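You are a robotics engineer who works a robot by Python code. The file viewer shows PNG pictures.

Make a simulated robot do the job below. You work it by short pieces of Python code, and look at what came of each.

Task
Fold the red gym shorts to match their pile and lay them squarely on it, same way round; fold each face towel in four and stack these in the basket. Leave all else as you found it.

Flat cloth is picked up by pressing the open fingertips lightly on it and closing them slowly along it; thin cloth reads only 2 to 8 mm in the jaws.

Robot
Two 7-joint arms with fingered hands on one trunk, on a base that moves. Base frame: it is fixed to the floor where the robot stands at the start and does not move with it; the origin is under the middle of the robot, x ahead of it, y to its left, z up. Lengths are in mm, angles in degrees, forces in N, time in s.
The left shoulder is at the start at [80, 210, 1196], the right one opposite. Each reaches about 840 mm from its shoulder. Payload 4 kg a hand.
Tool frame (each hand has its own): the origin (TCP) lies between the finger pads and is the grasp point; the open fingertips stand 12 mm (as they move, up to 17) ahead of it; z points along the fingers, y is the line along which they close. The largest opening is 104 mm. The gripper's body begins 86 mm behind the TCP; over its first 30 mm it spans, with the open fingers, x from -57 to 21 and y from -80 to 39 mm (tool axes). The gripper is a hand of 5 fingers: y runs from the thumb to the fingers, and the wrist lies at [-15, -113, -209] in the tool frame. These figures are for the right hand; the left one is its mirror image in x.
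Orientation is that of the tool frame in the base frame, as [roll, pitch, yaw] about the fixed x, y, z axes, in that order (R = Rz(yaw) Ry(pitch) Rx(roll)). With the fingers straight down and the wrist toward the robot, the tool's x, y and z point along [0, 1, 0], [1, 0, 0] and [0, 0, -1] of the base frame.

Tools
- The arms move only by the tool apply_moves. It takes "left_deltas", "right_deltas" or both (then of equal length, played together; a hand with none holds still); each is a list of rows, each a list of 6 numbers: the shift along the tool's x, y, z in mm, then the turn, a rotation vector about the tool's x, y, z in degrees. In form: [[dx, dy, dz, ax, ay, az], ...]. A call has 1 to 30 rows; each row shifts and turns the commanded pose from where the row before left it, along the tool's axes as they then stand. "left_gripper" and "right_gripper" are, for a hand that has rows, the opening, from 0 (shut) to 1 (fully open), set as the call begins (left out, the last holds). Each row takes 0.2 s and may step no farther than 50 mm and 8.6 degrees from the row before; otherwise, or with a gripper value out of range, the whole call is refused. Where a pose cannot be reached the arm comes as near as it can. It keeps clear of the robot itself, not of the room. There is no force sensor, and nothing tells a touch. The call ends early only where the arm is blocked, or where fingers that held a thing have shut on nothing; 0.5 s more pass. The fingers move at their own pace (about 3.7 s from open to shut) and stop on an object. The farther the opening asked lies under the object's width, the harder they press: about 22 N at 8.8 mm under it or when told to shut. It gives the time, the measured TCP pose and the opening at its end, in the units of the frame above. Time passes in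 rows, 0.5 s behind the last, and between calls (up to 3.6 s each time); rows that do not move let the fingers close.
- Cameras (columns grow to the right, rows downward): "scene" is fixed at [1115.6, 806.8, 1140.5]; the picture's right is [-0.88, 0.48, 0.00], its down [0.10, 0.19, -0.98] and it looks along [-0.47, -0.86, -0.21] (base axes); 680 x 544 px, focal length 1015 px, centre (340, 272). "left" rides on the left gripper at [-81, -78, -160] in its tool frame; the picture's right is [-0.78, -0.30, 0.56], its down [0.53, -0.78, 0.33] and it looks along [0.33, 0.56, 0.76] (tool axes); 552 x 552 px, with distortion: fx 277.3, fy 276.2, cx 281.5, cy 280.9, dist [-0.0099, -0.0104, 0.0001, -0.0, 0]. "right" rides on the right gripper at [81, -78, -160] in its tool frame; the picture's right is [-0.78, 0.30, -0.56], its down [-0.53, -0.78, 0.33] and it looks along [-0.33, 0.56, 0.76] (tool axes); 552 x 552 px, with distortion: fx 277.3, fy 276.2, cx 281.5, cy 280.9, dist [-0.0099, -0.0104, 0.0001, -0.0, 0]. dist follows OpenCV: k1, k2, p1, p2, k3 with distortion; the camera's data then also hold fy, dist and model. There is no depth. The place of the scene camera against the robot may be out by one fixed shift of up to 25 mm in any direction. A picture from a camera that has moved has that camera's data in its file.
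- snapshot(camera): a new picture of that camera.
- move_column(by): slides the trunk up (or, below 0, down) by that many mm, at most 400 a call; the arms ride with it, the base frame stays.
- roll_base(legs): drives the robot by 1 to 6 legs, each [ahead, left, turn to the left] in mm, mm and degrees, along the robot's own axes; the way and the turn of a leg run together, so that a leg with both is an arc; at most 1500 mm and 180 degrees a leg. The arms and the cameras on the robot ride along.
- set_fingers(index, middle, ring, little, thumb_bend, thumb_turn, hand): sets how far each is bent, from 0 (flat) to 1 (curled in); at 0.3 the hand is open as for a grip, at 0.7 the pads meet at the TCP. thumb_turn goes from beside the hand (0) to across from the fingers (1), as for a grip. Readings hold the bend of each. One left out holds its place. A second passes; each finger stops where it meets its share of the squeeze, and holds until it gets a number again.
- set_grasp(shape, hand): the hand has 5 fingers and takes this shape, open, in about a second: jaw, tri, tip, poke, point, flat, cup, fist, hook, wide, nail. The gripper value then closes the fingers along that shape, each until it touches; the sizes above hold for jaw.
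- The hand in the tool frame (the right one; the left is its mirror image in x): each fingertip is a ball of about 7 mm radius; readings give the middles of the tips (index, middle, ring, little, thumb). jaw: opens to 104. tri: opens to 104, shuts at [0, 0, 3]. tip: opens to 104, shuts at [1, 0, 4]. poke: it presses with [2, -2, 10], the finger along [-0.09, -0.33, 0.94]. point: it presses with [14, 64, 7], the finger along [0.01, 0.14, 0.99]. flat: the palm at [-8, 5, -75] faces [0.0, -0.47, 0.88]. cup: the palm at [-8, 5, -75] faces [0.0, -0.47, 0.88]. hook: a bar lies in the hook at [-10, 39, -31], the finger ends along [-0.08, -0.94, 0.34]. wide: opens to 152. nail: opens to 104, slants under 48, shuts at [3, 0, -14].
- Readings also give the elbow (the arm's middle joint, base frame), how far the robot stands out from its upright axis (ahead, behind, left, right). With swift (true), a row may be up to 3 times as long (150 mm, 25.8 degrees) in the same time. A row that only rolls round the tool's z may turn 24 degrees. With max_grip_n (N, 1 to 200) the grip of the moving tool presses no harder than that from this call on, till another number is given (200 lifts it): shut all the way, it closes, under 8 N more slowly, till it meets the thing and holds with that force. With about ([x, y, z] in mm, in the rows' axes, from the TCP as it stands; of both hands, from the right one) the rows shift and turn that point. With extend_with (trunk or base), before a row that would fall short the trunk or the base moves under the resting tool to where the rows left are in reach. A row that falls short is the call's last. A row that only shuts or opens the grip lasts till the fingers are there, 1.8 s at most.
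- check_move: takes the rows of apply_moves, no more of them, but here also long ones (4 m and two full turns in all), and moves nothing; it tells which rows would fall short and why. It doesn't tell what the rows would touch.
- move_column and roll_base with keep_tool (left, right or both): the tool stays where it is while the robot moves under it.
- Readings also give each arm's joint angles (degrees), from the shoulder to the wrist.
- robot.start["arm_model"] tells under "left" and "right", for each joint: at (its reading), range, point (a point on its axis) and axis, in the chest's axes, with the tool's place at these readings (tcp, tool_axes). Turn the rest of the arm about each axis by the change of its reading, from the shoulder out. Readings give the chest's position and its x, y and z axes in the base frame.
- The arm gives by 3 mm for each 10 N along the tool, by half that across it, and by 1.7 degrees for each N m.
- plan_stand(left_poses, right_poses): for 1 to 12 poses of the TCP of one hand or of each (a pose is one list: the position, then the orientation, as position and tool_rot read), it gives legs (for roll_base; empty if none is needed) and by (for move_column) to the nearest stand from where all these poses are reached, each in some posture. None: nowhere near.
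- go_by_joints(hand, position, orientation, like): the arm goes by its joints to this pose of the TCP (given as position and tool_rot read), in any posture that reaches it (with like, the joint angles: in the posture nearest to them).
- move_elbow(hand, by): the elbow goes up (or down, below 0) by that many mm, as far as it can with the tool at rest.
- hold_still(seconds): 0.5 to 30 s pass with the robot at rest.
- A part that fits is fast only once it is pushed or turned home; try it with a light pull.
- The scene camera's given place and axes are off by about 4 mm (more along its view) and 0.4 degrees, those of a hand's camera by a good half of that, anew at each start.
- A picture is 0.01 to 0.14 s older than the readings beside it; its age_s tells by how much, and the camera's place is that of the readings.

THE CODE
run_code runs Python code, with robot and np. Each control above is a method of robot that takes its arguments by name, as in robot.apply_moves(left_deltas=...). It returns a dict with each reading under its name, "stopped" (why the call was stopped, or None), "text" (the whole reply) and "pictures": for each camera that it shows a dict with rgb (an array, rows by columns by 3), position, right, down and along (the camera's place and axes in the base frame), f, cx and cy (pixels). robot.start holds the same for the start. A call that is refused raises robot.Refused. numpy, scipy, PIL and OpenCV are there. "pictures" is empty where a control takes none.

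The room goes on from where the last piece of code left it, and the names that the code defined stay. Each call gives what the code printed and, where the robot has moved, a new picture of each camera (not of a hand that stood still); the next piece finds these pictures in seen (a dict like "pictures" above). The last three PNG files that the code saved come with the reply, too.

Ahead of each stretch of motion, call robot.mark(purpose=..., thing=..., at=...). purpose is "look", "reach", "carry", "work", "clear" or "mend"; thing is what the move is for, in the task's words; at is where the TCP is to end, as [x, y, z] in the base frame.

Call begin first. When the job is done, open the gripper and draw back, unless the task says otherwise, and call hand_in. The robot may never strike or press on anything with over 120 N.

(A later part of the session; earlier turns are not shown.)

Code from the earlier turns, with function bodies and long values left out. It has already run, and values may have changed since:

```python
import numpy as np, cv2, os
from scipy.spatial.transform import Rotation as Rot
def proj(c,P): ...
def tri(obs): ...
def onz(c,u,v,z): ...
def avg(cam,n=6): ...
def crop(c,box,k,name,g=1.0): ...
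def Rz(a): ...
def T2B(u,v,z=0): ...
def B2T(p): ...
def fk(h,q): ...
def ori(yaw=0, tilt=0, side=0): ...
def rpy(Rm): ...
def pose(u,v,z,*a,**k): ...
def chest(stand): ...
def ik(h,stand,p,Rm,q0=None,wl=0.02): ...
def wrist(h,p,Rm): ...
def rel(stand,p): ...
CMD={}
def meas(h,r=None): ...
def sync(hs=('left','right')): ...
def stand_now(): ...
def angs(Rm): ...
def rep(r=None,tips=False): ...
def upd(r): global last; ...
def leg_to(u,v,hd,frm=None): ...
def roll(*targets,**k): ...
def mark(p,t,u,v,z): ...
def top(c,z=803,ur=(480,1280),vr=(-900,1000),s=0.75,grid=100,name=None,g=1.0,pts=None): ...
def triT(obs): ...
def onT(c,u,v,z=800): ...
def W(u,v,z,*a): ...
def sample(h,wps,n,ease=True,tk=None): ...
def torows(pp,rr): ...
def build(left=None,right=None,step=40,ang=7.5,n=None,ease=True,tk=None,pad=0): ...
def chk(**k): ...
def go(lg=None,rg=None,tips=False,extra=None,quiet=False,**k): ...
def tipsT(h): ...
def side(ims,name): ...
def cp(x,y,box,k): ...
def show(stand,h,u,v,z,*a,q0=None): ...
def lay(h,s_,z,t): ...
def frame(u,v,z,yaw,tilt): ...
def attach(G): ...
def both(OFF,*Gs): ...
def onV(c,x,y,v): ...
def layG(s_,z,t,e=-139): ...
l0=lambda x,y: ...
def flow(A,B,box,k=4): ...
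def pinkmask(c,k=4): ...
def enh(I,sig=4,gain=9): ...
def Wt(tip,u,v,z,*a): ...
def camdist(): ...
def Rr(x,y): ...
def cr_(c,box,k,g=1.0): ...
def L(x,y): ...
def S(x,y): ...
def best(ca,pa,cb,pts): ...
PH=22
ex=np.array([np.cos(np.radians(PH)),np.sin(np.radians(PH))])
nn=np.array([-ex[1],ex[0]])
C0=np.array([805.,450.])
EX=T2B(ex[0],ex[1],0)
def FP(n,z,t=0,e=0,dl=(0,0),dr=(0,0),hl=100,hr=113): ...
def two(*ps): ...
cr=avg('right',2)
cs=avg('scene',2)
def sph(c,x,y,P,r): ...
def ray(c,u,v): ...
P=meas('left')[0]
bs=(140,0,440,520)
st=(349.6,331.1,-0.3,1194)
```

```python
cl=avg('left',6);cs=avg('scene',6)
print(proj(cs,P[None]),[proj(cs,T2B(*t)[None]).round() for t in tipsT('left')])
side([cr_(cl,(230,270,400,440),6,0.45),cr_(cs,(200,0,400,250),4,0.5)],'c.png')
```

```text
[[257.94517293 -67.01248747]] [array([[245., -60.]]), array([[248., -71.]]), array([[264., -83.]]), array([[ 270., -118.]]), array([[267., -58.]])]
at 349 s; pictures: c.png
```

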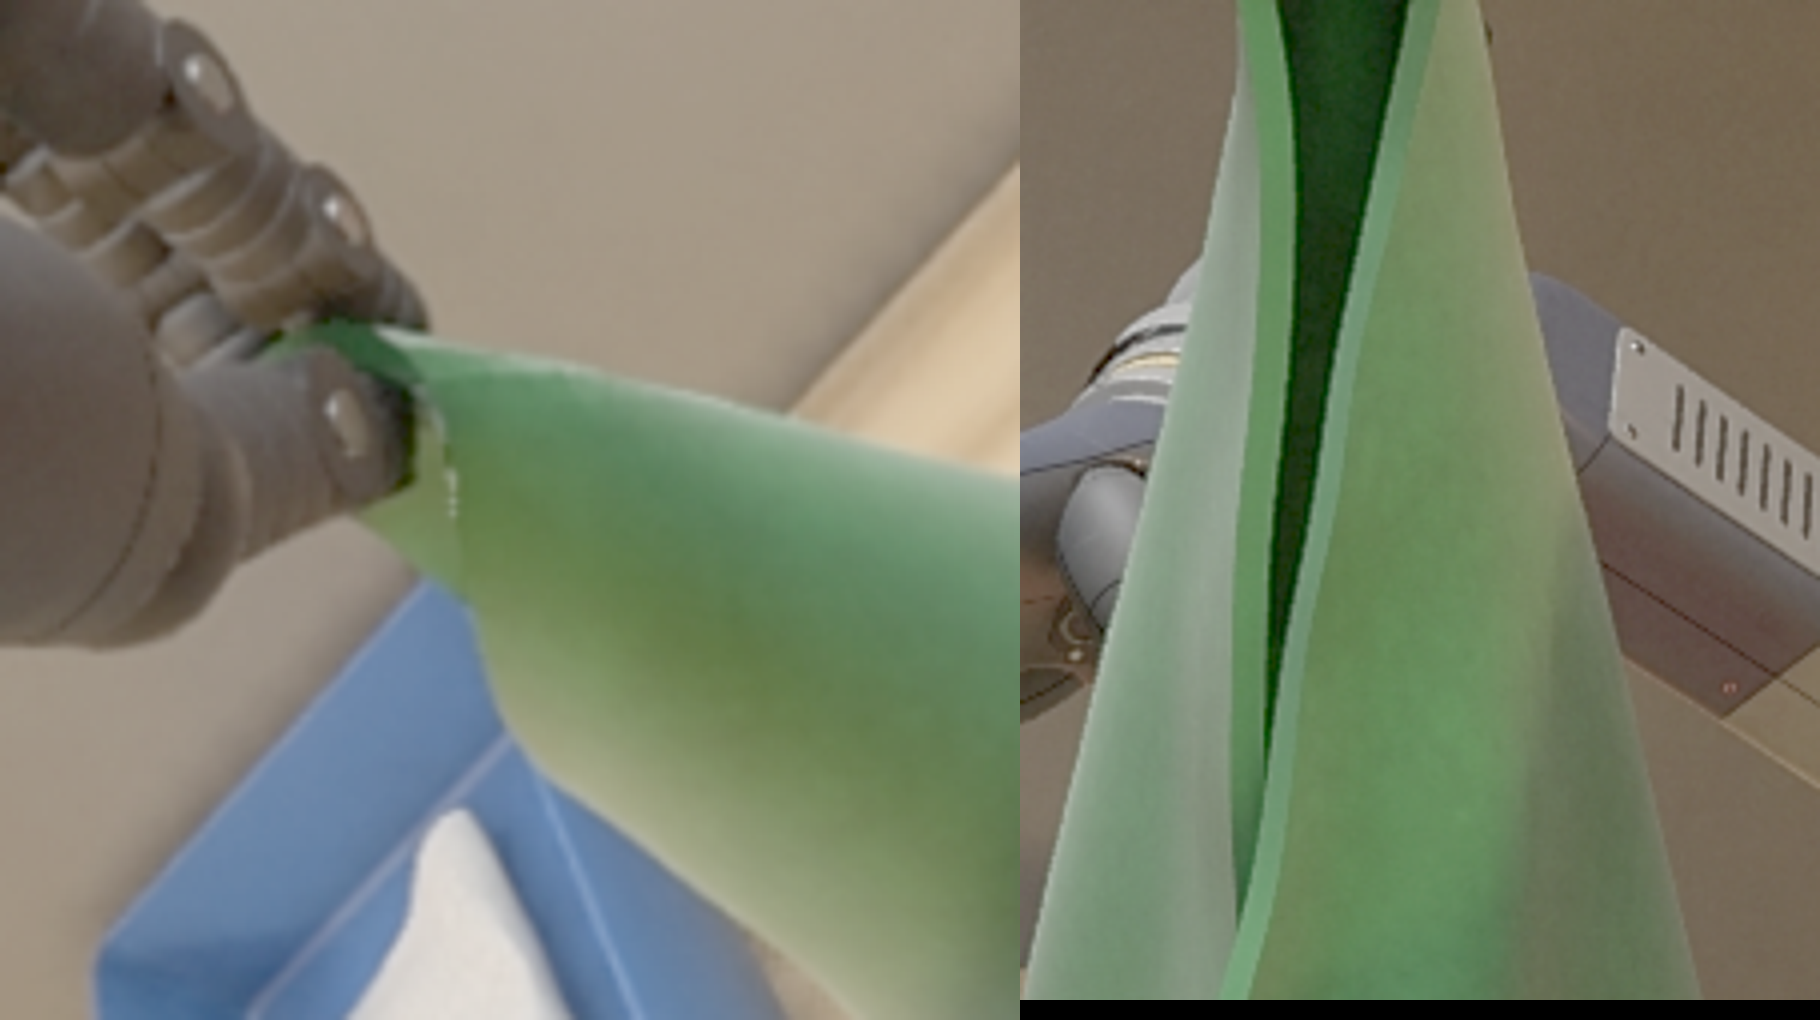

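```python
k=dict(left=[W(870,400,1205,-35,-5,65)],n=8)
rr=chk(**k)
if 'every row' in rr['text']:
    go(**k,tips=True)
```

```text
11 rows: every row is in reach
left fingertips at the last pose, as now bent (base frame): [[906.0, 322.0, 1199.0], [911.0, 325.0, 1214.0], [909.0, 331.0, 1230.0], [910.0, 325.0, 1249.0], [898.0, 329.0, 1206.0]]
t 351.2 stopped None stand (np.float64(349.6), np.float64(331.1), -0.3, 1192.8)
  l [ 869.3  399.8 1205.7] [-35.1  -5.1  65. ] dev [-0.7 -0.2  0.7] w 0.0 q [  10  111  -80   99   44 -110   14] el [ 706.  609. 1296.]
    tips [[-4.7, 4.6, 4.7], [11.4, 4.5, 4.2], [26.6, -1.4, -0.2], [42.2, 1.9, -11.5], [1.5, -6.1, 2.6]] [0.69, 0.71, 0.72, 0.72, 0.7, 1.0]
  r [ 830.2  150.4 1011.3] [ 0.2  8.  52.1] dev [0.2 0.4 1.3] w 33.2 q [ 75  34 -61 109  77 -69  20] el [454. -40. 940.]
    tips [[6.0, 21.1, 4.2], [-11.5, 21.6, 3.9], [-27.9, 23.5, -0.1], [-42.3, 24.9, -12.4], [0.0, -23.7, 3.3]] [0.59, 0.58, 0.58, 0.58, 0.57, 1.0]
at 352 s; pictures: scene, left
```

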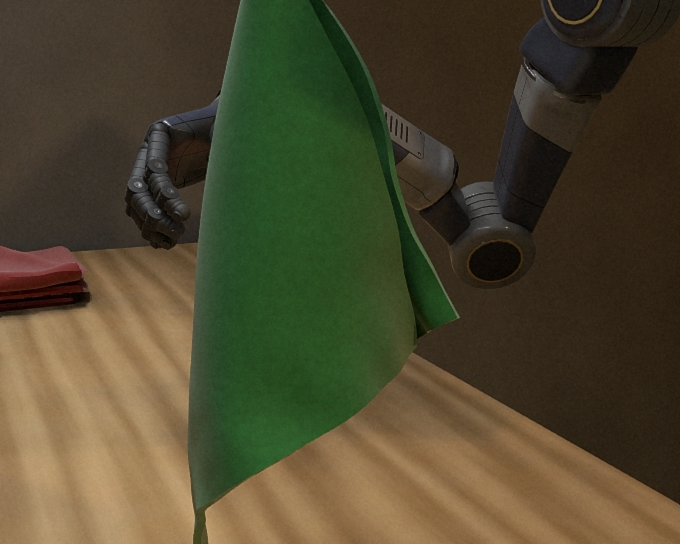

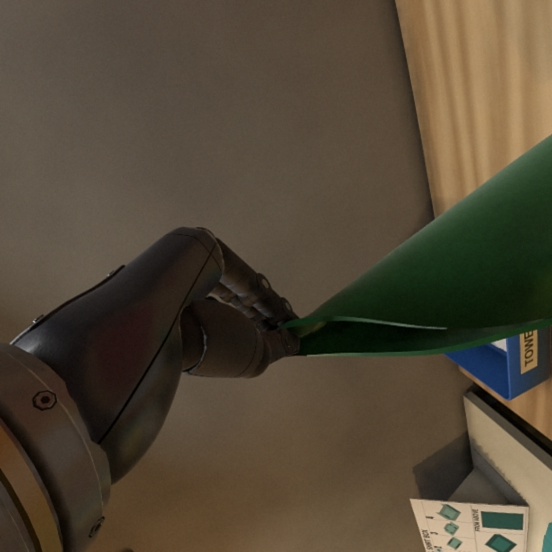

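```python
cl=avg('left',2);cr=avg('right',2);cs=avg('scene',2)
side([cr_(cs,(170,0,500,540),2,0.6),cr_(cr,(0,100,280,480),3,0.6)],'c.png')
```

```text
at 353 s; pictures: c.png
```

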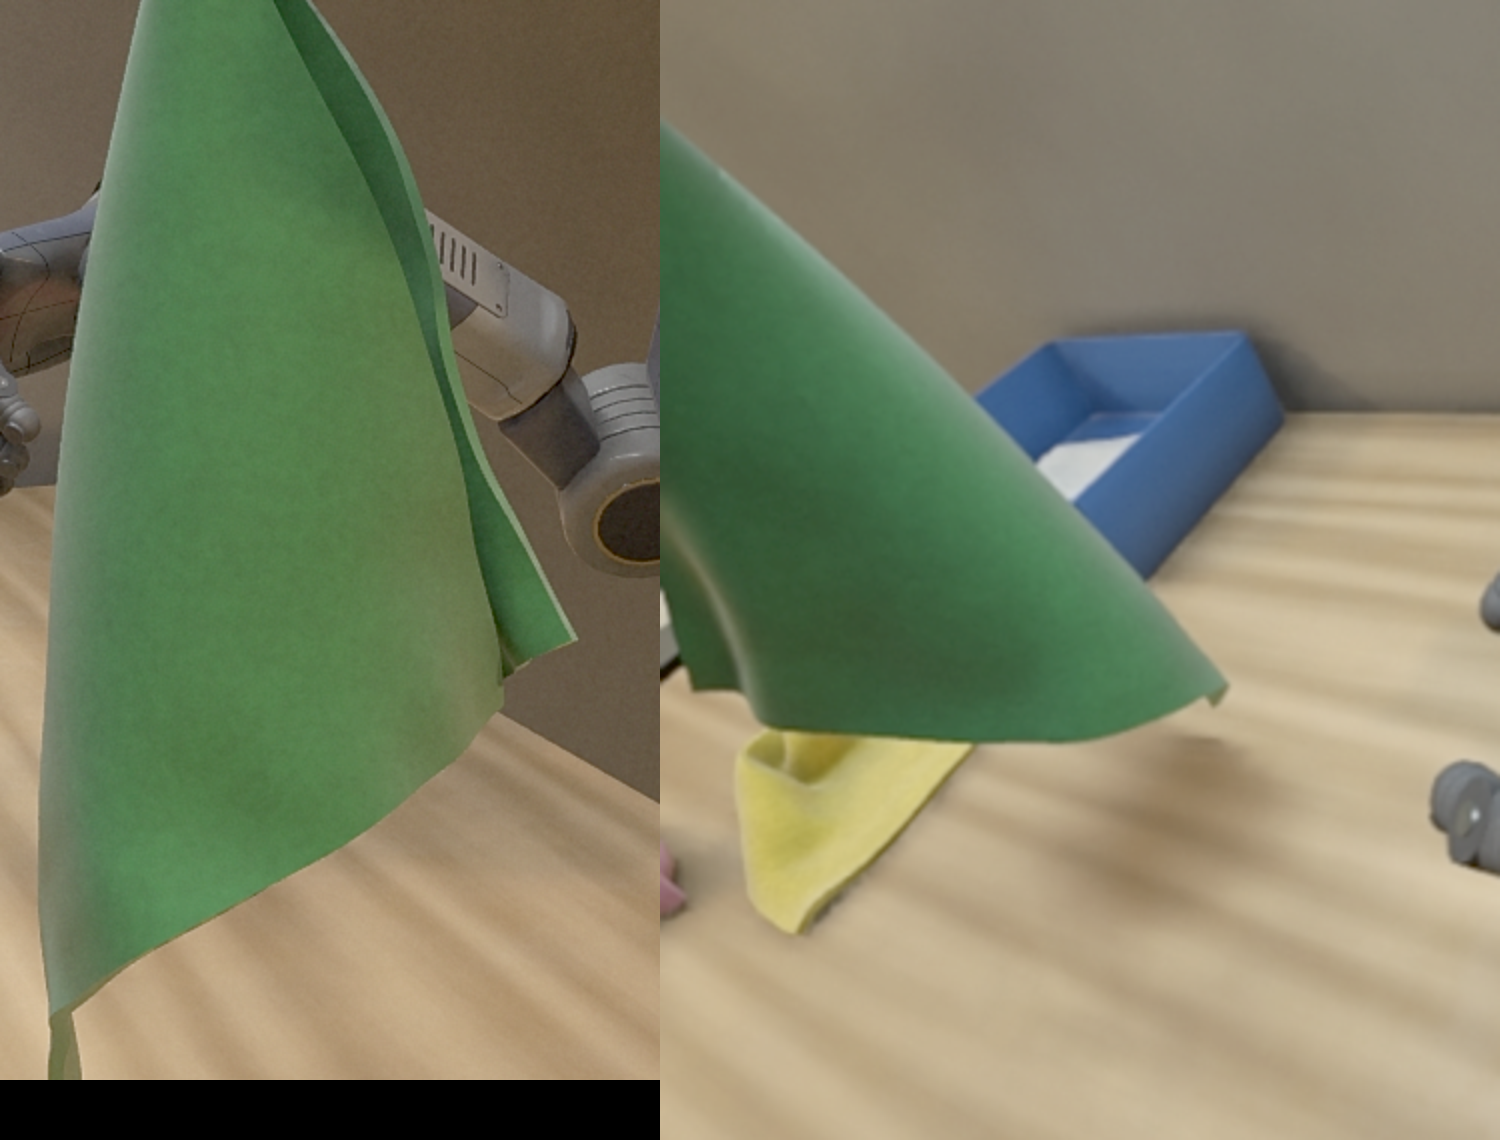

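```python
bs=(170,0,500,540);br=(0,100,280,480)
def S(x,y): return cp(x,y,bs,2)
def Rr(x,y): return cp(x-660,y,br,3)
print('FR',triT([(cs,*S(577,640)),(cr,*Rr(692,689))]))
print('bot',onT(cs,*S(65,1080),850),triT([(cs,*S(55,1020)),(cr,*Rr(1226,688))]))
edgeS=[S(577,640),S(520,540),S(470,440),S(440,330),S(425,210),S(390,120),S(310,0)]
for p in [(678,640),(665,590)]: print('edge',best(cr,Rr(*p),cs,edgeS))
lowS=[S(577,640),S(520,665),S(503,680)]
for p in [(715,689),(740,690)]: print('low',best(cr,Rr(*p),cs,lowS))
nlS=[S(503,705),S(497,610),S(470,490),S(440,380),S(400,260),S(340,130),S(275,5)]
side([cr_(cl,(280,250,552,400),4,0.5)],'c.png')
P=meas('left')[0]
print(sph(cs,*S(503,705),P,215),sph(cs,*S(503,705),P,245))
```

```text
FR (array([ 783.2,  453.5, 1001.3]), [5.3, 5.3])
bot [889.7 344.5 850. ] (array([897.9, 355. , 876.4]), [2.9, 2.9])
edge (array([ 792. ,  449.2, 1019. ]), 4.9)
edge (array([ 806.1,  473.5, 1026.4]), 4.8)
low (array([790.8, 445.9, 995.9]), 0.0)
low (array([794.3, 442.7, 991.3]), 0.5)
([array([ 821.7,  494.7, 1002.2]), array([ 821.7,  494.7, 1002.2])], 229) ([array([ 860.8,  567. , 1026.9]), array([782.7, 422.3, 977.6])], 229)
at 353 s; pictures: c.png
```

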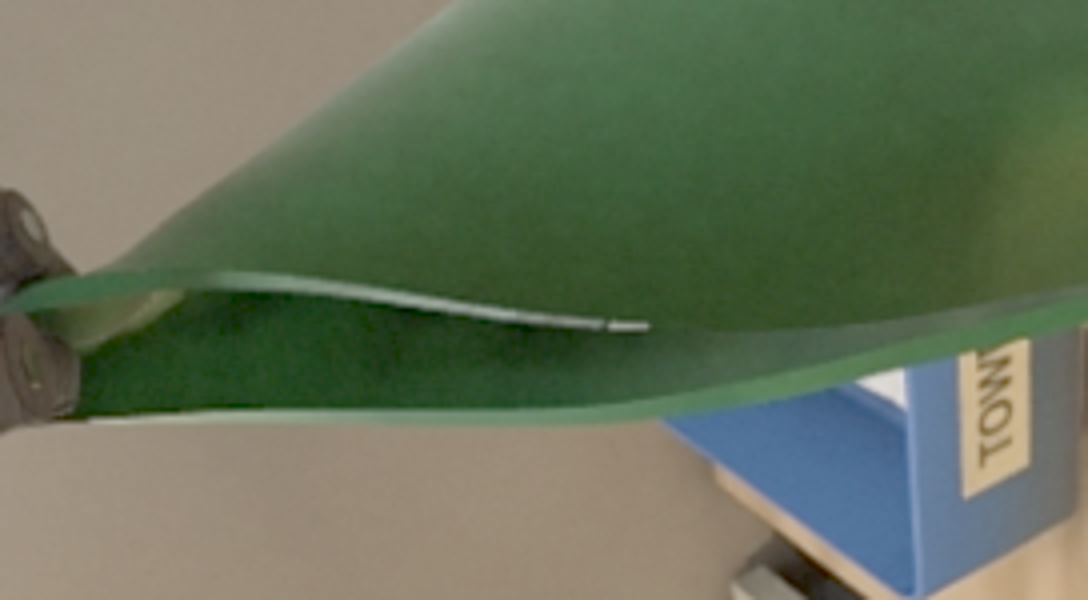

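```python
show(st,'left',975,420,1205,-22,-5,60)
for a in [(775,470,1030,80,0,-67),(870,452,1005,80,0,-67),(870,452,1005,60,0,-67),(870,452,1005,80,0,-45),(870,452,1005,100,0,-60)]:
    show(st,'right',*a,q0=[14,89,-64,94,101,-80,-17])
k=dict(left=[W(975,420,1205,-22,-5,60)],right=[W(770,260,950,50,0,0),W(765,455,1020,80,0,-60)],n=16,tk=None)
rr=chk(**k)
```

```text
l [ 975  420 1205] (-22, -5, 60) err 0.0 q [  3 107 -86  67  40 -99   8] d 478 el [ 714.  576. 1283.]
r [ 775  470 1030] (80, 0, -67) err 0.0 q [  -6   83 -100  110    7  -86   21] d 314 el [ 724.  134. 1160.]
r [ 870  452 1005] (80, 0, -67) err 0.0 q [  5  73 -96  99   1 -66   9] d 361 el [ 711.   76. 1111.]
r [ 870  452 1005] (60, 0, -67) err 0.0 q [ -12   85 -104   87   14  -86   28] d 408 el [ 723.  164. 1174.]
r [ 870  452 1005] (80, 0, -45) err 0.0 q [  7  77 -84  94  32 -62   0] d 379 el [ 713.   66. 1126.]
r [ 870  452 1005] (100, 0, -60) err 0.0 q [ 18  63 -83 100  28 -43 -30] d 355 el [ 674.   20. 1059.]
24 rows: every row is in reach
left fingertips at the last pose, as now bent (base frame): [[1012.0, 333.0, 1199.0], [1017.0, 339.0, 1213.0], [1015.0, 345.0, 1229.0], [1018.0, 341.0, 1249.0], [1004.0, 339.0, 1206.0]]
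right fingertips at the last pose, as now bent (base frame): [[808.0, 408.0, 1014.0], [816.0, 406.0, 1029.0], [821.0, 406.0, 1045.0], [818.0, 408.0, 1064.0], [798.0, 363.0, 1020.0]]
at 353 s; pictures: scene
```

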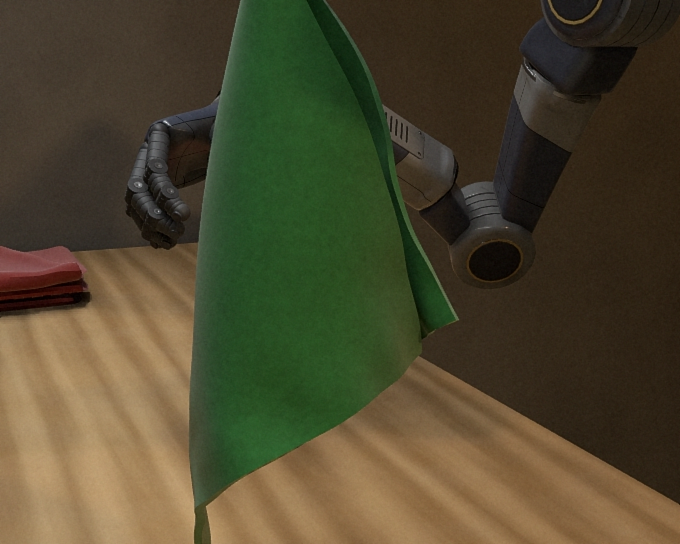

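```python
mark('reach','green face towel, hanging corner',870,452,1005)
go(**k,tips=False)
cl=avg('left',1);cr=avg('right',1);cs=avg('scene',1)
```

```text
t 359.4 stopped None stand (np.float64(349.6), np.float64(331.1), -0.3, 1192.9)
  l [ 974.5  420.4 1206.1] [-21.9  -5.2  59.9] dev [-0.5  0.4  1.1] w 0.0 q [   4  109  -86   69   42 -100    8] el [ 714.  578. 1287.]
  r [ 765.1  454.7 1020.9] [ 80.1   0.1 -60. ] dev [ 0.1 -0.3  0.9] w 33.2 q [ -2  72 -91 114   7 -87  11] el [ 716.  112. 1101.]
at 360 s; pictures: scene, right, left
```

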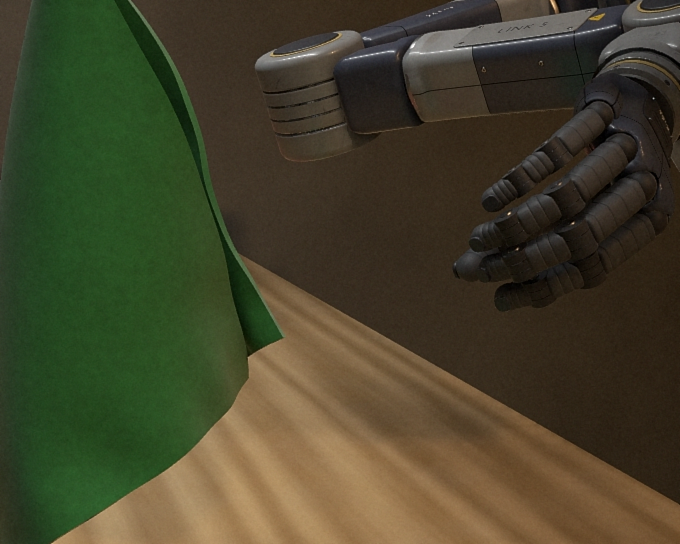

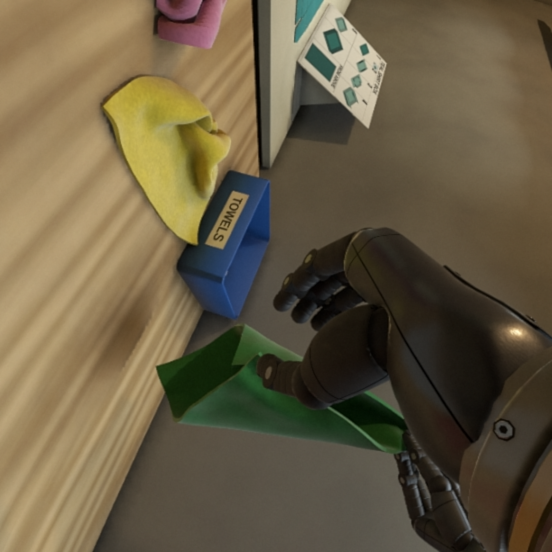

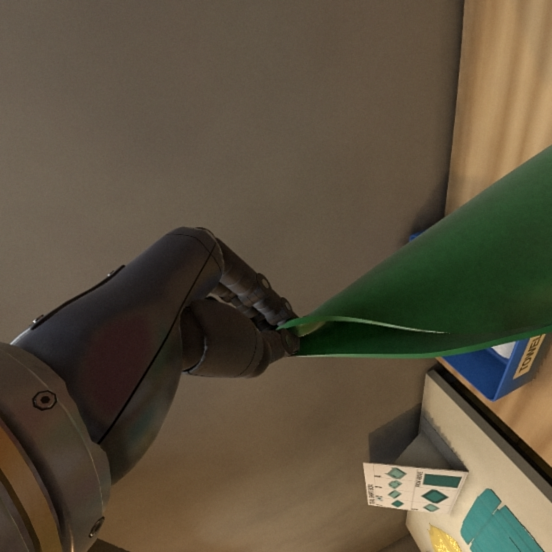

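```python
cl=avg('left',2);cr=avg('right',3);cs=avg('scene',3)
br=(140,290,420,470);bs=(150,150,330,450)
side([cr_(cr,br,4,0.5),cr_(cs,bs,3,0.5)],'c.png')
```

```text
at 360 s; pictures: c.png
```

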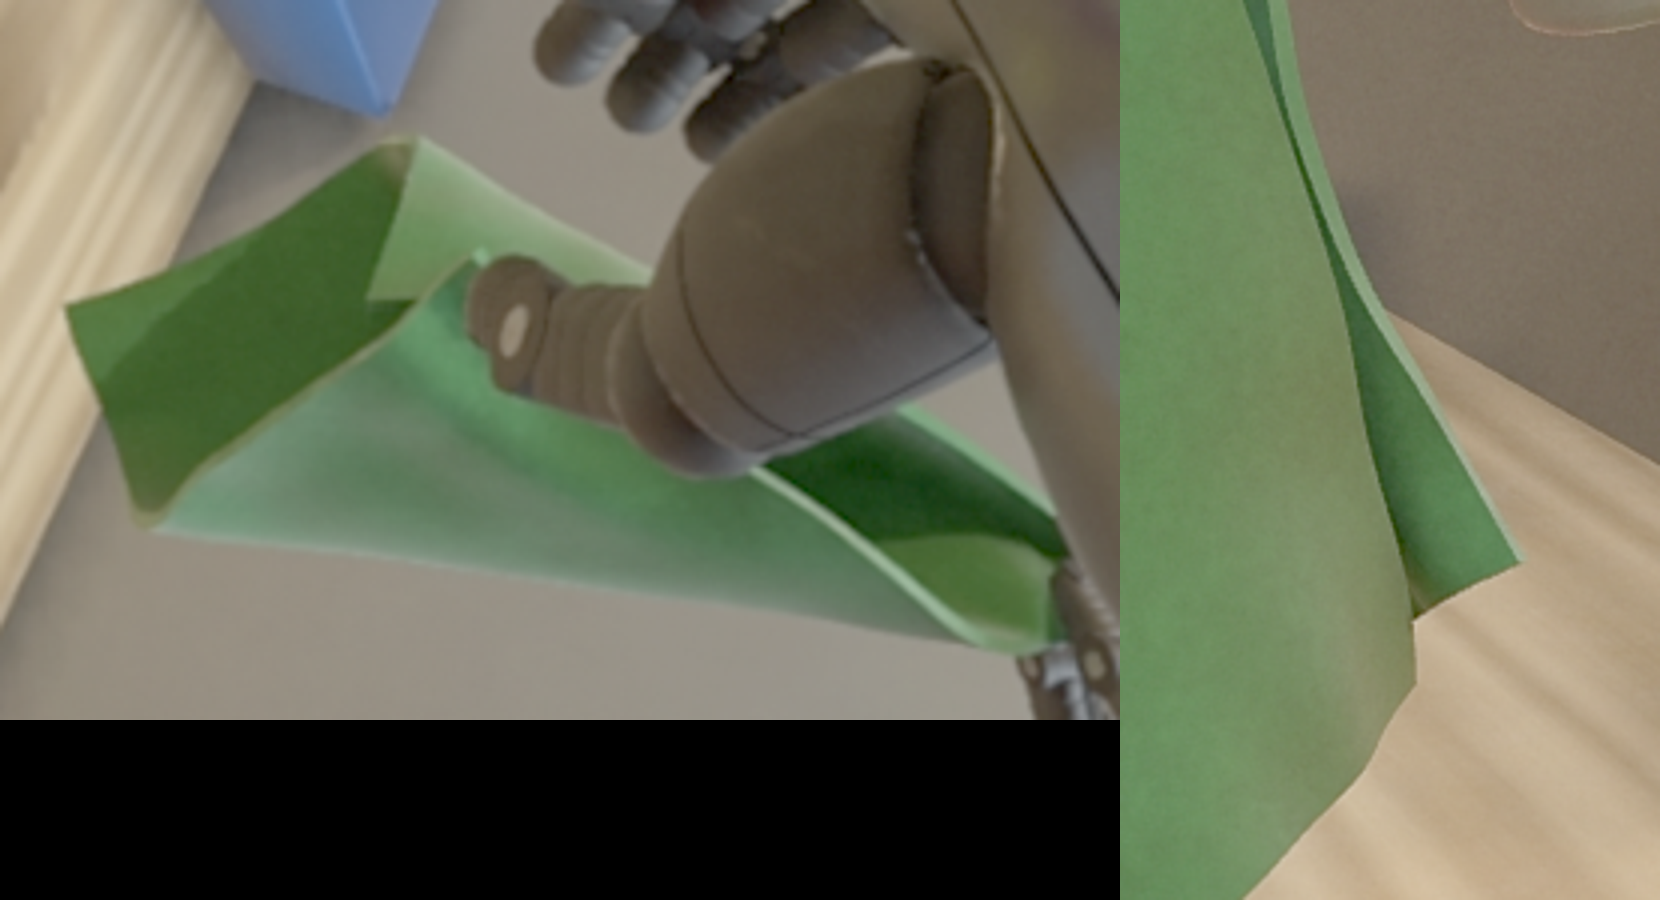

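```python
def S(x,y): return cp(x-1120,y,bs,3)
def Rr(x,y): return cp(x,y,br,4)
print('FR',triT([(cs,*S(1520,562)),(cr,*Rr(480,255))]))
print('NL',triT([(cs,*S(1415,683)),(cr,*Rr(367,298))]))
lowR=[Rr(480,255),Rr(445,282),Rr(405,318),Rr(370,350),Rr(300,395),Rr(200,475)]
for p in [(1485,580),(1450,596),(1416,617)]: print('low',best(cs,S(*p),cr,lowR))
o,d=ray(cs,*S(1440,410));
for dd in (440,460,480,500): print(B2T(o+d*dd).round())
o,d=ray(cs,*S(1380,300));
for dd in (440,460,480,500): print(B2T(o+d*dd).round())
```

```text
FR (array([ 875.9,  454.2, 1004.5]), [0.8, 0.8])
NL (array([887.6, 435.2, 979.1]), [1.6, 1.6])
low (array([ 882.6,  455.5, 1003.3]), 0.1)
low (array([ 888.1,  453.9, 1001. ]), 0.0)
low (array([892. , 447.9, 996.3]), 0.0)
[ 903.  495. 1042.]
[ 897.  476. 1037.]
[ 891.  458. 1033.]
[ 884.  440. 1028.]
[ 910.  489. 1057.]
[ 904.  470. 1054.]
[ 898.  452. 1050.]
[ 892.  433. 1046.]
at 360 s; pictures: none, as the robot has not moved
```

```python
k=dict(right=[W(850,458,1027,81,0,-70),W(891,451.5,1015.5,81,0,-70)],n=7)
rr=chk(**k)
if 'every row' in rr['text']:
    go(**k,rg=0.2,quiet=True)
    go(right=[CMD['right']],n=1,rg=0,tips=True)
    cr=avg('right',2);cs=avg('scene',2)
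    side([cr_(cr,(120,200,420,470),3,0.5),cr_(cs,(150,150,400,450),3,0.5)],'c.png')
```

```text
7 rows: every row is in reach
right fingertips at the last pose, as now bent (base frame): [[934.0, 393.0, 1010.0], [940.0, 392.0, 1026.0], [942.0, 393.0, 1043.0], [936.0, 396.0, 1061.0], [924.0, 349.0, 1016.0]]
t 364.2 stopped None stand (np.float64(349.6), np.float64(331.1), -0.3, 1193.4)
  l [ 974.6  420.3 1205.4] [-21.9  -5.2  59.9] dev [-0.4  0.3  0.4] w 0.0 q [   4  108  -86   69   42 -100    9] el [ 714.  578. 1287.]
    tips [[-4.7, 4.6, 4.7], [11.4, 4.5, 4.2], [26.6, -1.4, -0.2], [42.2, 1.9, -11.5], [1.5, -6.1, 2.6]] [0.69, 0.71, 0.72, 0.72, 0.7, 1.0]
  r [ 891.4  452.  1017.6] [ 80.9  -0.  -70.1] dev [0.4 0.5 2.1] w 0.0 q [  6  75 -96  98   0 -64   8] el [ 716.   72. 1117.]
    tips [[6.7, 2.5, 4.6], [-12.3, 2.2, 6.6], [-28.0, 0.1, 0.9], [-43.0, 2.3, -12.7], [-0.9, -11.6, 4.3]] [0.69, 0.7, 0.72, 0.72, 0.7, 1.0]
at 365 s; pictures: scene, right, c.png
```

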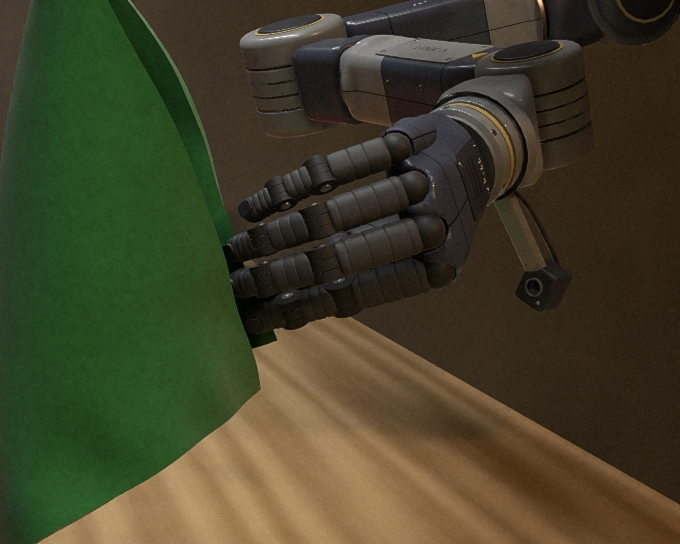

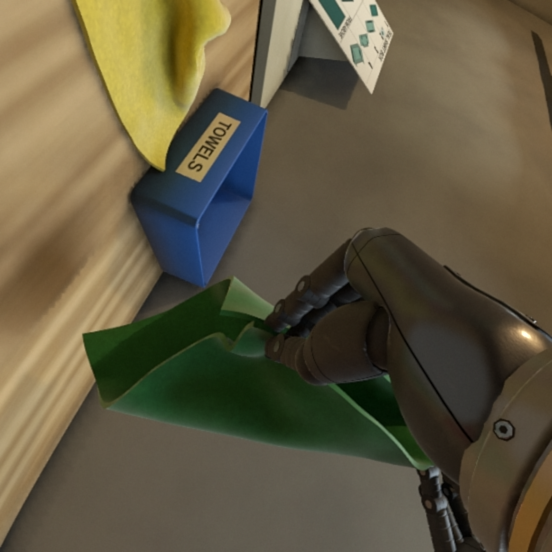

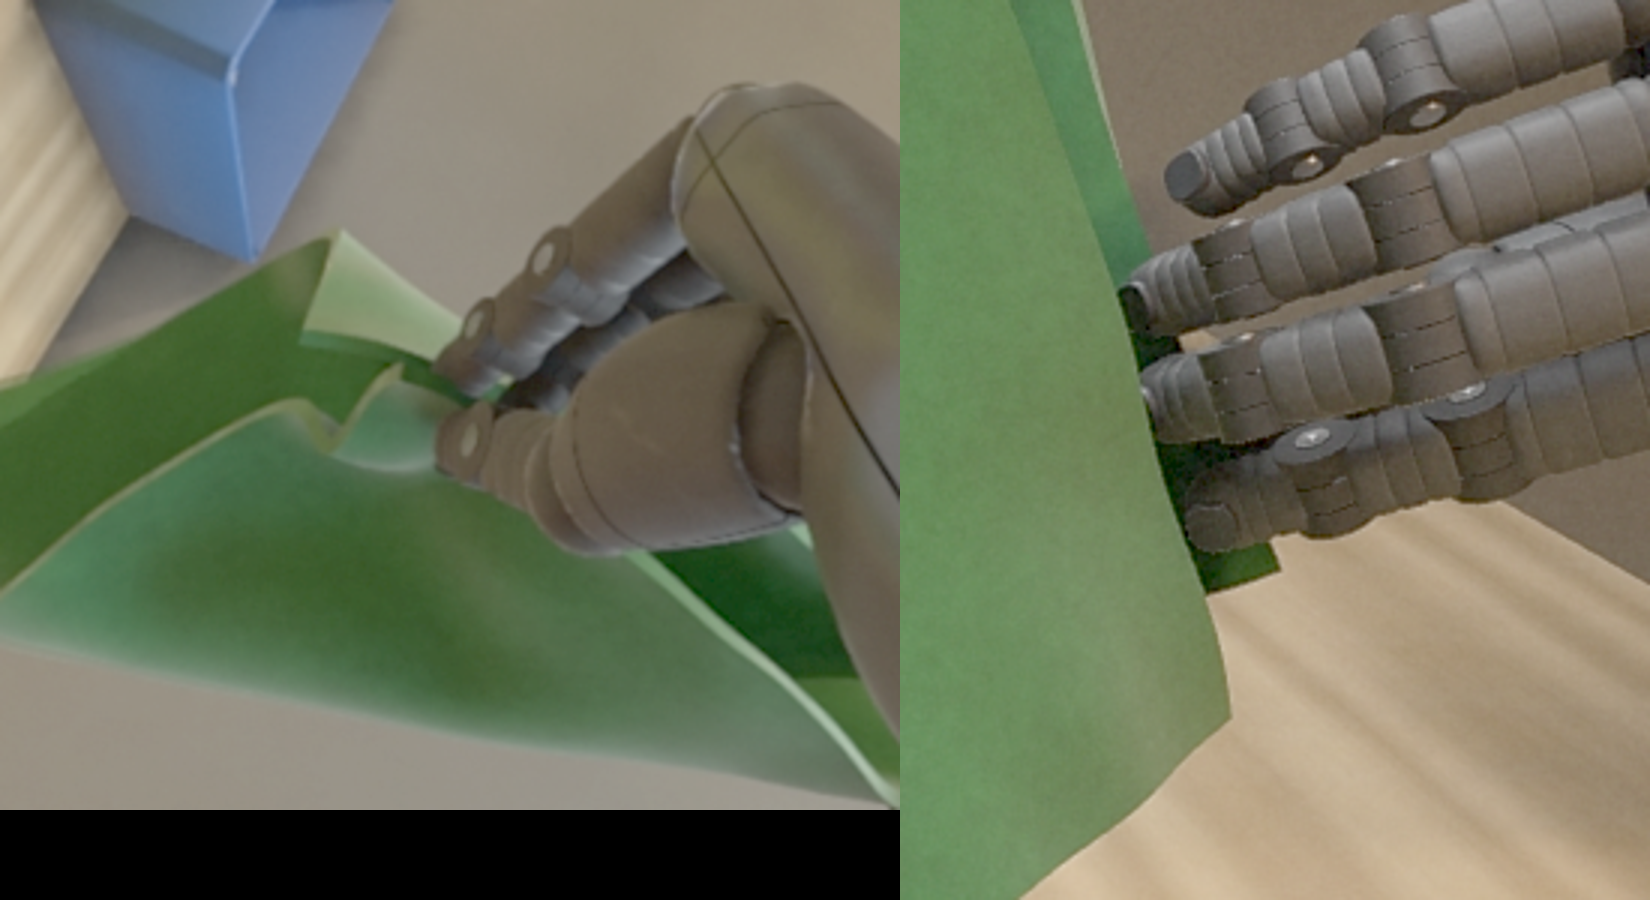

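```python
mark('work','green face towel, spread',705,409,1100)
k=dict(left=[W(950,450,1170,-45,0,22)],right=[W(792,432,1035,90,0,-50)],n=7)
rr=chk(**k)
if 'every row' in rr['text']:
    go(**k,tips=True)
```

```text
8 rows: every row is in reach
left fingertips at the last pose, as now bent (base frame): [[987.0, 360.0, 1164.0], [998.0, 369.0, 1171.0], [1004.0, 382.0, 1181.0], [1014.0, 387.0, 1198.0], [983.0, 371.0, 1168.0]]
right fingertips at the last pose, as now bent (base frame): [[827.0, 366.0, 1028.0], [839.0, 363.0, 1042.0], [845.0, 360.0, 1057.0], [845.0, 362.0, 1077.0], [830.0, 351.0, 1034.0]]
t 367.4 stopped None stand (np.float64(349.6), np.float64(331.1), -0.3, 1193.6)
  l [ 949.6  450.4 1170.5] [-45.1  -0.2  21.8] dev [-0.4  0.4  0.5] w 0.0 q [ 29  96 -58  81  68 -86  -5] el [ 686.  700. 1212.]
    tips [[-4.7, 4.6, 4.7], [11.4, 4.5, 4.2], [26.6, -1.4, -0.2], [42.2, 1.9, -11.5], [1.5, -6.1, 2.6]] [0.69, 0.7, 0.72, 0.72, 0.7, 1.0]
  r [ 792.1  433.1 1036.5] [ 90.1  -0.1 -50.3] dev [0.1 1.1 1.5] w 0.0 q [ 14  81 -87 115  31 -65   2] el [ 712.   30. 1146.]
    tips [[6.7, 4.0, 5.0], [-11.8, 2.2, 5.5], [-28.0, 0.1, 0.9], [-43.0, 2.3, -12.7], [-1.0, -9.8, 4.5]] [0.69, 0.7, 0.72, 0.72, 0.7, 1.0]
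at 368 s; pictures: scene, right, left
```

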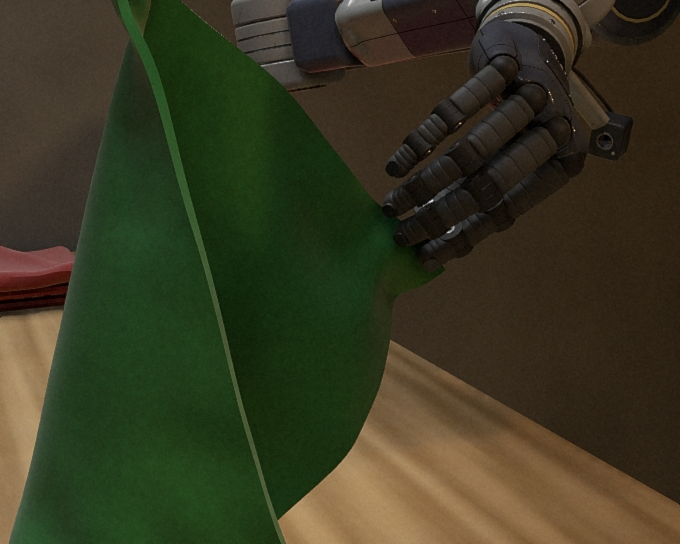

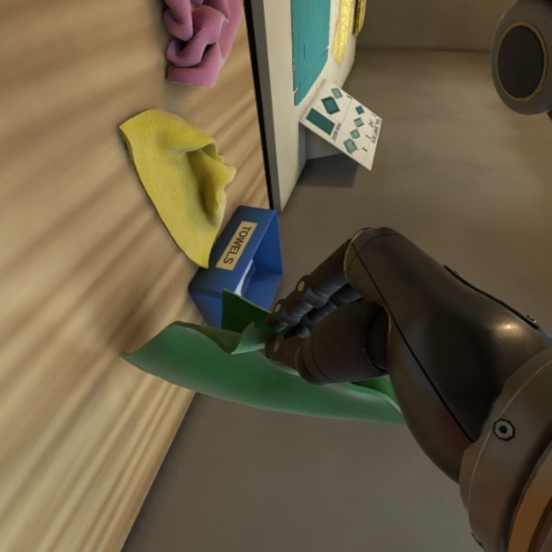

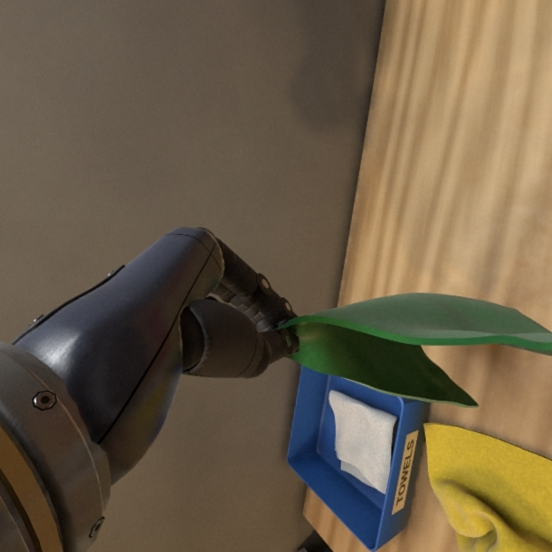

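```python
RL0=ori(PH-90,0,0);RR0=ori(106,0,0)
HL,HR=108,108
k=dict(**two(FP(0,1100,hl=HL,hr=HR)),n=8)
rr=chk(**k)
if 'every row' in rr['text']:
    go(**k,tips=True)
```

```text
10 rows: every row is in reach
left fingertips at the last pose, as now bent (base frame): [[941.0, 403.0, 1096.0], [956.0, 408.0, 1097.0], [970.0, 418.0, 1101.0], [986.0, 420.0, 1113.0], [944.0, 416.0, 1098.0]]
right fingertips at the last pose, as now bent (base frame): [[731.0, 350.0, 1096.0], [749.0, 351.0, 1095.0], [765.0, 352.0, 1100.0], [779.0, 357.0, 1113.0], [741.0, 337.0, 1097.0]]
t 374.8 stopped None stand (np.float64(349.6), np.float64(331.1), -0.3, 1193.7)
  l [ 904.7  490.2 1101.2] [-67.7   0.    0.1] dev [-0.4 -0.3  1.2] w 0.0 q [ 36  82 -51  73  91 -93 -33] el [ 660.  728. 1140.]
    tips [[-5.1, 3.6, 4.9], [11.4, 4.5, 4.2], [26.6, -1.4, -0.2], [42.2, 1.9, -11.5], [1.4, -6.0, 2.5]] [0.69, 0.7, 0.72, 0.72, 0.7, 1.0]
  r [ 704.4  410.9 1100. ] [ 1.059e+02 -1.000e-01 -1.000e-01] dev [-0.5  1.4  0. ] w 0.0 q [ 12  88 -64  93 105 -83 -23] el [ 717.   38. 1177.]
    tips [[7.5, 4.7, 4.9], [-11.8, 2.2, 5.5], [-28.0, 0.1, 0.9], [-43.0, 2.3, -12.7], [-1.0, -9.8, 4.5]] [0.68, 0.7, 0.72, 0.72, 0.7, 1.0]
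at 375 s; pictures: scene, right, left
```

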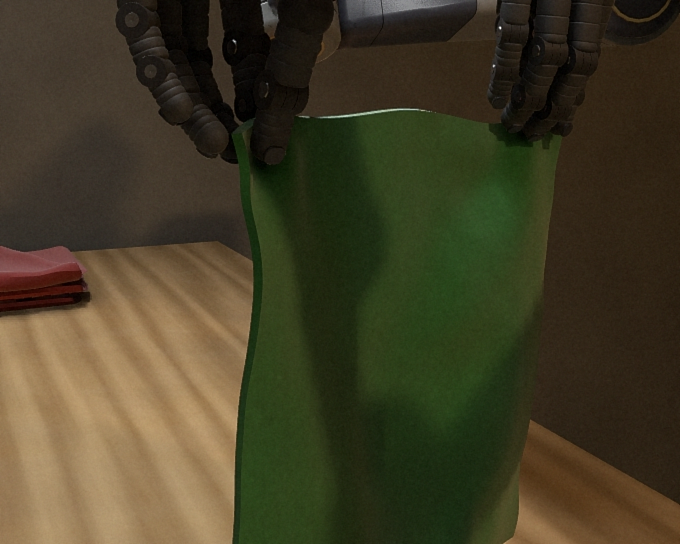

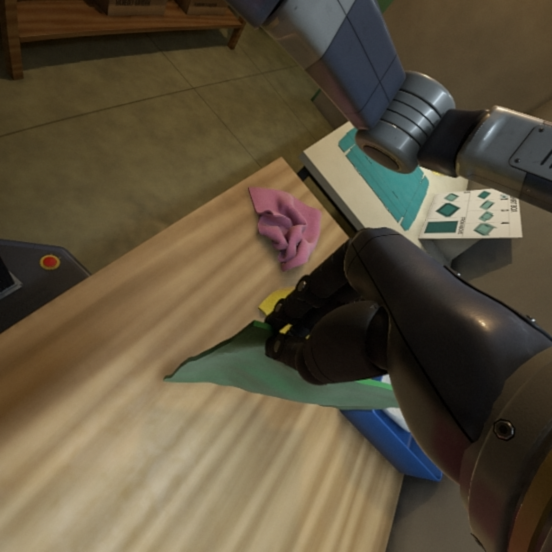

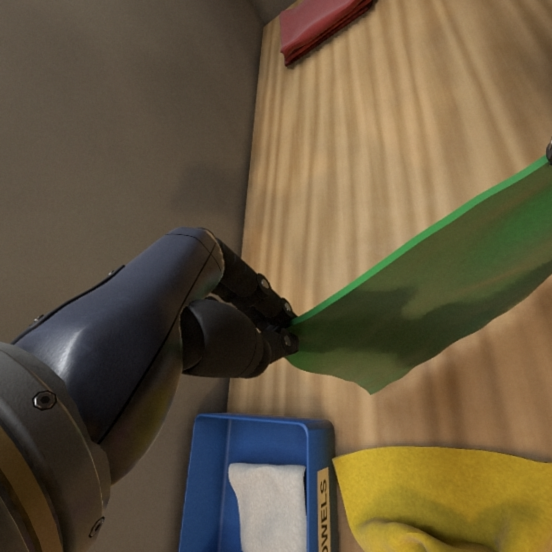

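```python
def FP(n,z,t=0,e=0,dl=(0,0),dr=(0,0),dz=0,tr=None):
    c=C0+n*nn+e*ex;a=c+(HL+dl[0])*ex+dl[1]*nn;b=c-(HR-dr[0])*ex+dr[1]*nn
    Q=Rot.from_rotvec(-np.radians(t)*EX).as_matrix();Q2=Rot.from_rotvec(-np.radians(t if tr is None else tr)*EX).as_matrix()
    return (T2B(a[0],a[1],z),Q@RL0),(T2B(b[0],b[1],z+dz),Q2@RR0)
mark('work','green face towel, first fold',865,300,925)
k=dict(**two(FP(-25,1064,0,dz=8),FP(-100,995,-3,dz=10),FP(-170,927,-3,dz=10)),n=13)
rr=chk(**k)
if 'every row' in rr['text']:
    go(**k,tips=True)
    cl=avg('left',3);cr=avg('right',3);cs=avg('scene',2)
    side([top(cl,805,(600,1050),(200,650),1.8,50,g=0.7),top(cr,805,(600,1050),(200,650),1.8,50,g=0.7)],'c.png')
```

```text
13 rows: every row is in reach
left fingertips at the last pose, as now bent (base frame): [[991.0, 242.0, 923.0], [1006.0, 246.0, 924.0], [1020.0, 256.0, 928.0], [1036.0, 257.0, 940.0], [995.0, 253.0, 925.0]]
right fingertips at the last pose, as now bent (base frame): [[780.0, 188.0, 933.0], [799.0, 189.0, 932.0], [816.0, 190.0, 937.0], [830.0, 194.0, 950.0], [791.0, 175.0, 934.0]]
t 380.2 stopped None stand (np.float64(349.6), np.float64(331.1), -0.3, 1194.0)
  l [969.2 332.  928.4] [-68.1  -2.8   0. ] dev [ 0.4 -0.8  1.4] w 0.0 q [ 11  71 -62  52  77 -70 -36] el [ 704.  611. 1089.]
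    tips [[-5.1, 3.6, 4.9], [11.4, 4.5, 4.2], [26.6, -1.4, -0.2], [42.2, 1.9, -11.5], [1.4, -6.0, 2.5]] [0.69, 0.7, 0.72, 0.72, 0.7, 1.0]
  r [769.2 252.3 938.1] [106.2   2.8   0.2] dev [0.7 0.4 1.1] w 0.0 q [ 41  64 -74  92  99 -85 -60] el [ 618.  -72. 1058.]
    tips [[7.5, 4.7, 4.9], [-11.8, 2.2, 5.5], [-28.0, 0.1, 0.9], [-43.0, 2.3, -12.7], [-0.8, -9.5, 4.0]] [0.68, 0.7, 0.72, 0.72, 0.7, 1.0]
at 380 s; pictures: scene, right, left, c.png
```

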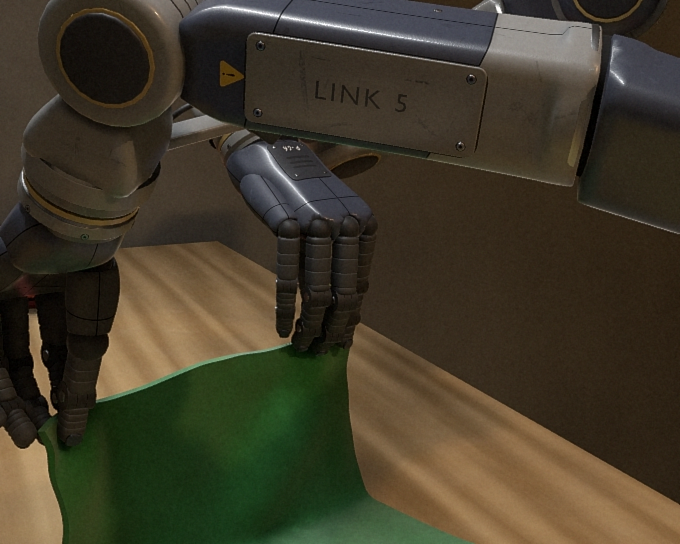

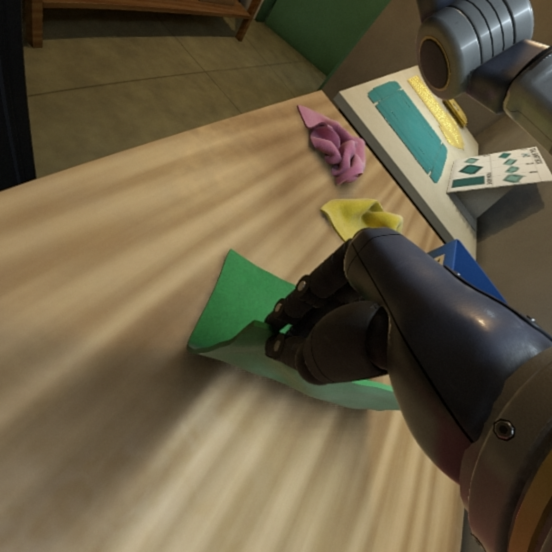

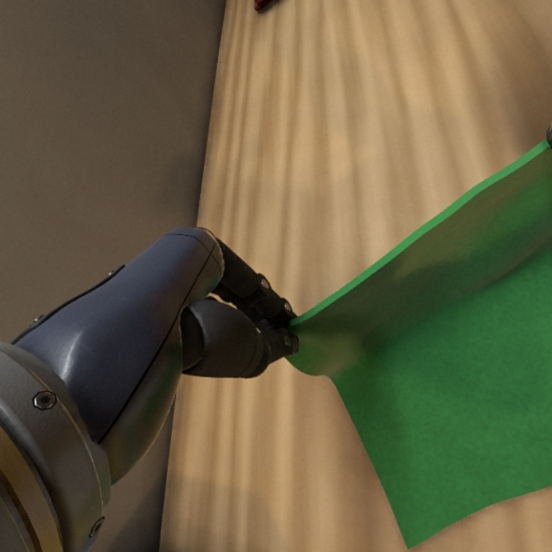

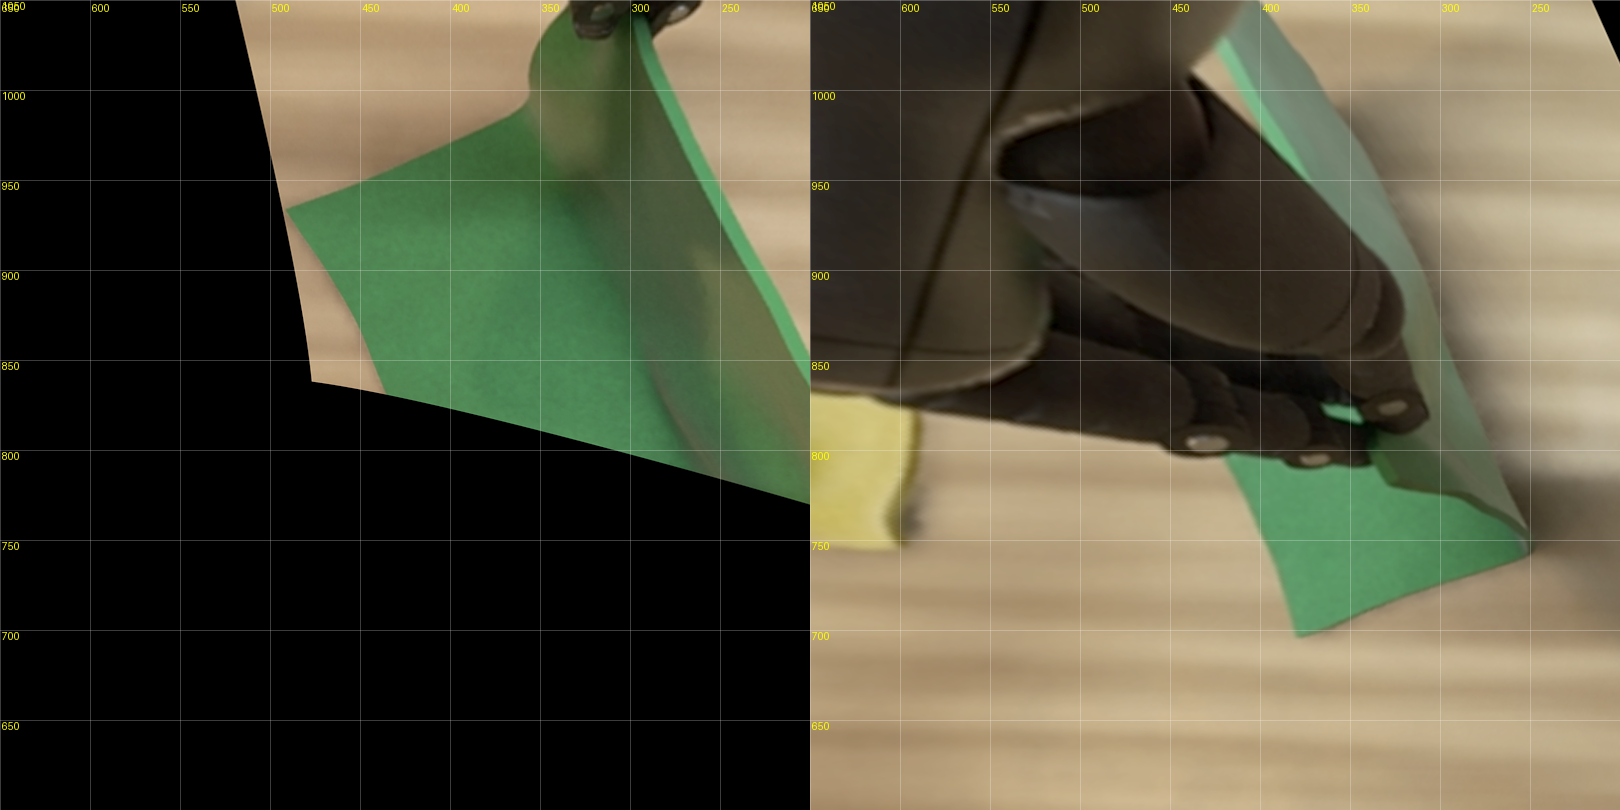

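```python
k=dict(**two(FP(-118,910,5,e=2,dz=6),FP(-68,866,15,e=5,dz=3),FP(-39,824,22,e=6,dz=-1)),n=10)
mark('work','green face towel, first fold',825,416,824)
rr=chk(**k)
if 'every row' in rr['text']:
    go(**k,tips=True)
    cl=avg('left',3);cr=avg('right',3)
    side([top(cl,808,(600,1050),(200,650),1.8,50,g=0.7),top(cr,808,(600,1050),(200,650),1.8,50,g=0.7)],'c.png')
```

```text
10 rows: every row is in reach
left fingertips at the last pose, as now bent (base frame): [[959.0, 367.0, 822.0], [974.0, 371.0, 823.0], [987.0, 383.0, 825.0], [1002.0, 389.0, 837.0], [962.0, 379.0, 820.0]]
right fingertips at the last pose, as now bent (base frame): [[749.0, 312.0, 817.0], [768.0, 313.0, 818.0], [783.0, 316.0, 824.0], [796.0, 326.0, 836.0], [759.0, 302.0, 824.0]]
t 383.5 stopped None stand (np.float64(349.6), np.float64(331.1), -0.3, 1193.4)
  l [926.1 456.5 825.1] [-67.9  21.7   0. ] dev [0.8 0.  1.1] w 0.0 q [ 40  43 -57  62  90 -64 -75] el [572. 681. 968.]
    tips [[-5.1, 4.0, 4.5], [11.4, 4.5, 4.2], [26.6, -1.4, -0.2], [42.2, 1.9, -11.5], [1.4, -6.0, 2.5]] [0.7, 0.7, 0.72, 0.72, 0.7, 1.0]
  r [725.8 375.7 824.1] [105.6 -21.7  -2.5] dev [0.8 0.1 1.1] w 0.0 q [ 10  65 -92  88  70 -73 -29] el [ 693.   53. 1066.]
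    tips [[7.5, 4.7, 4.9], [-11.8, 2.2, 5.5], [-28.0, 0.1, 0.9], [-43.0, 2.3, -12.7], [-0.6, -8.8, 2.4]] [0.68, 0.7, 0.72, 0.72, 0.7, 1.0]
at 383 s; pictures: scene, right, left, c.png
```

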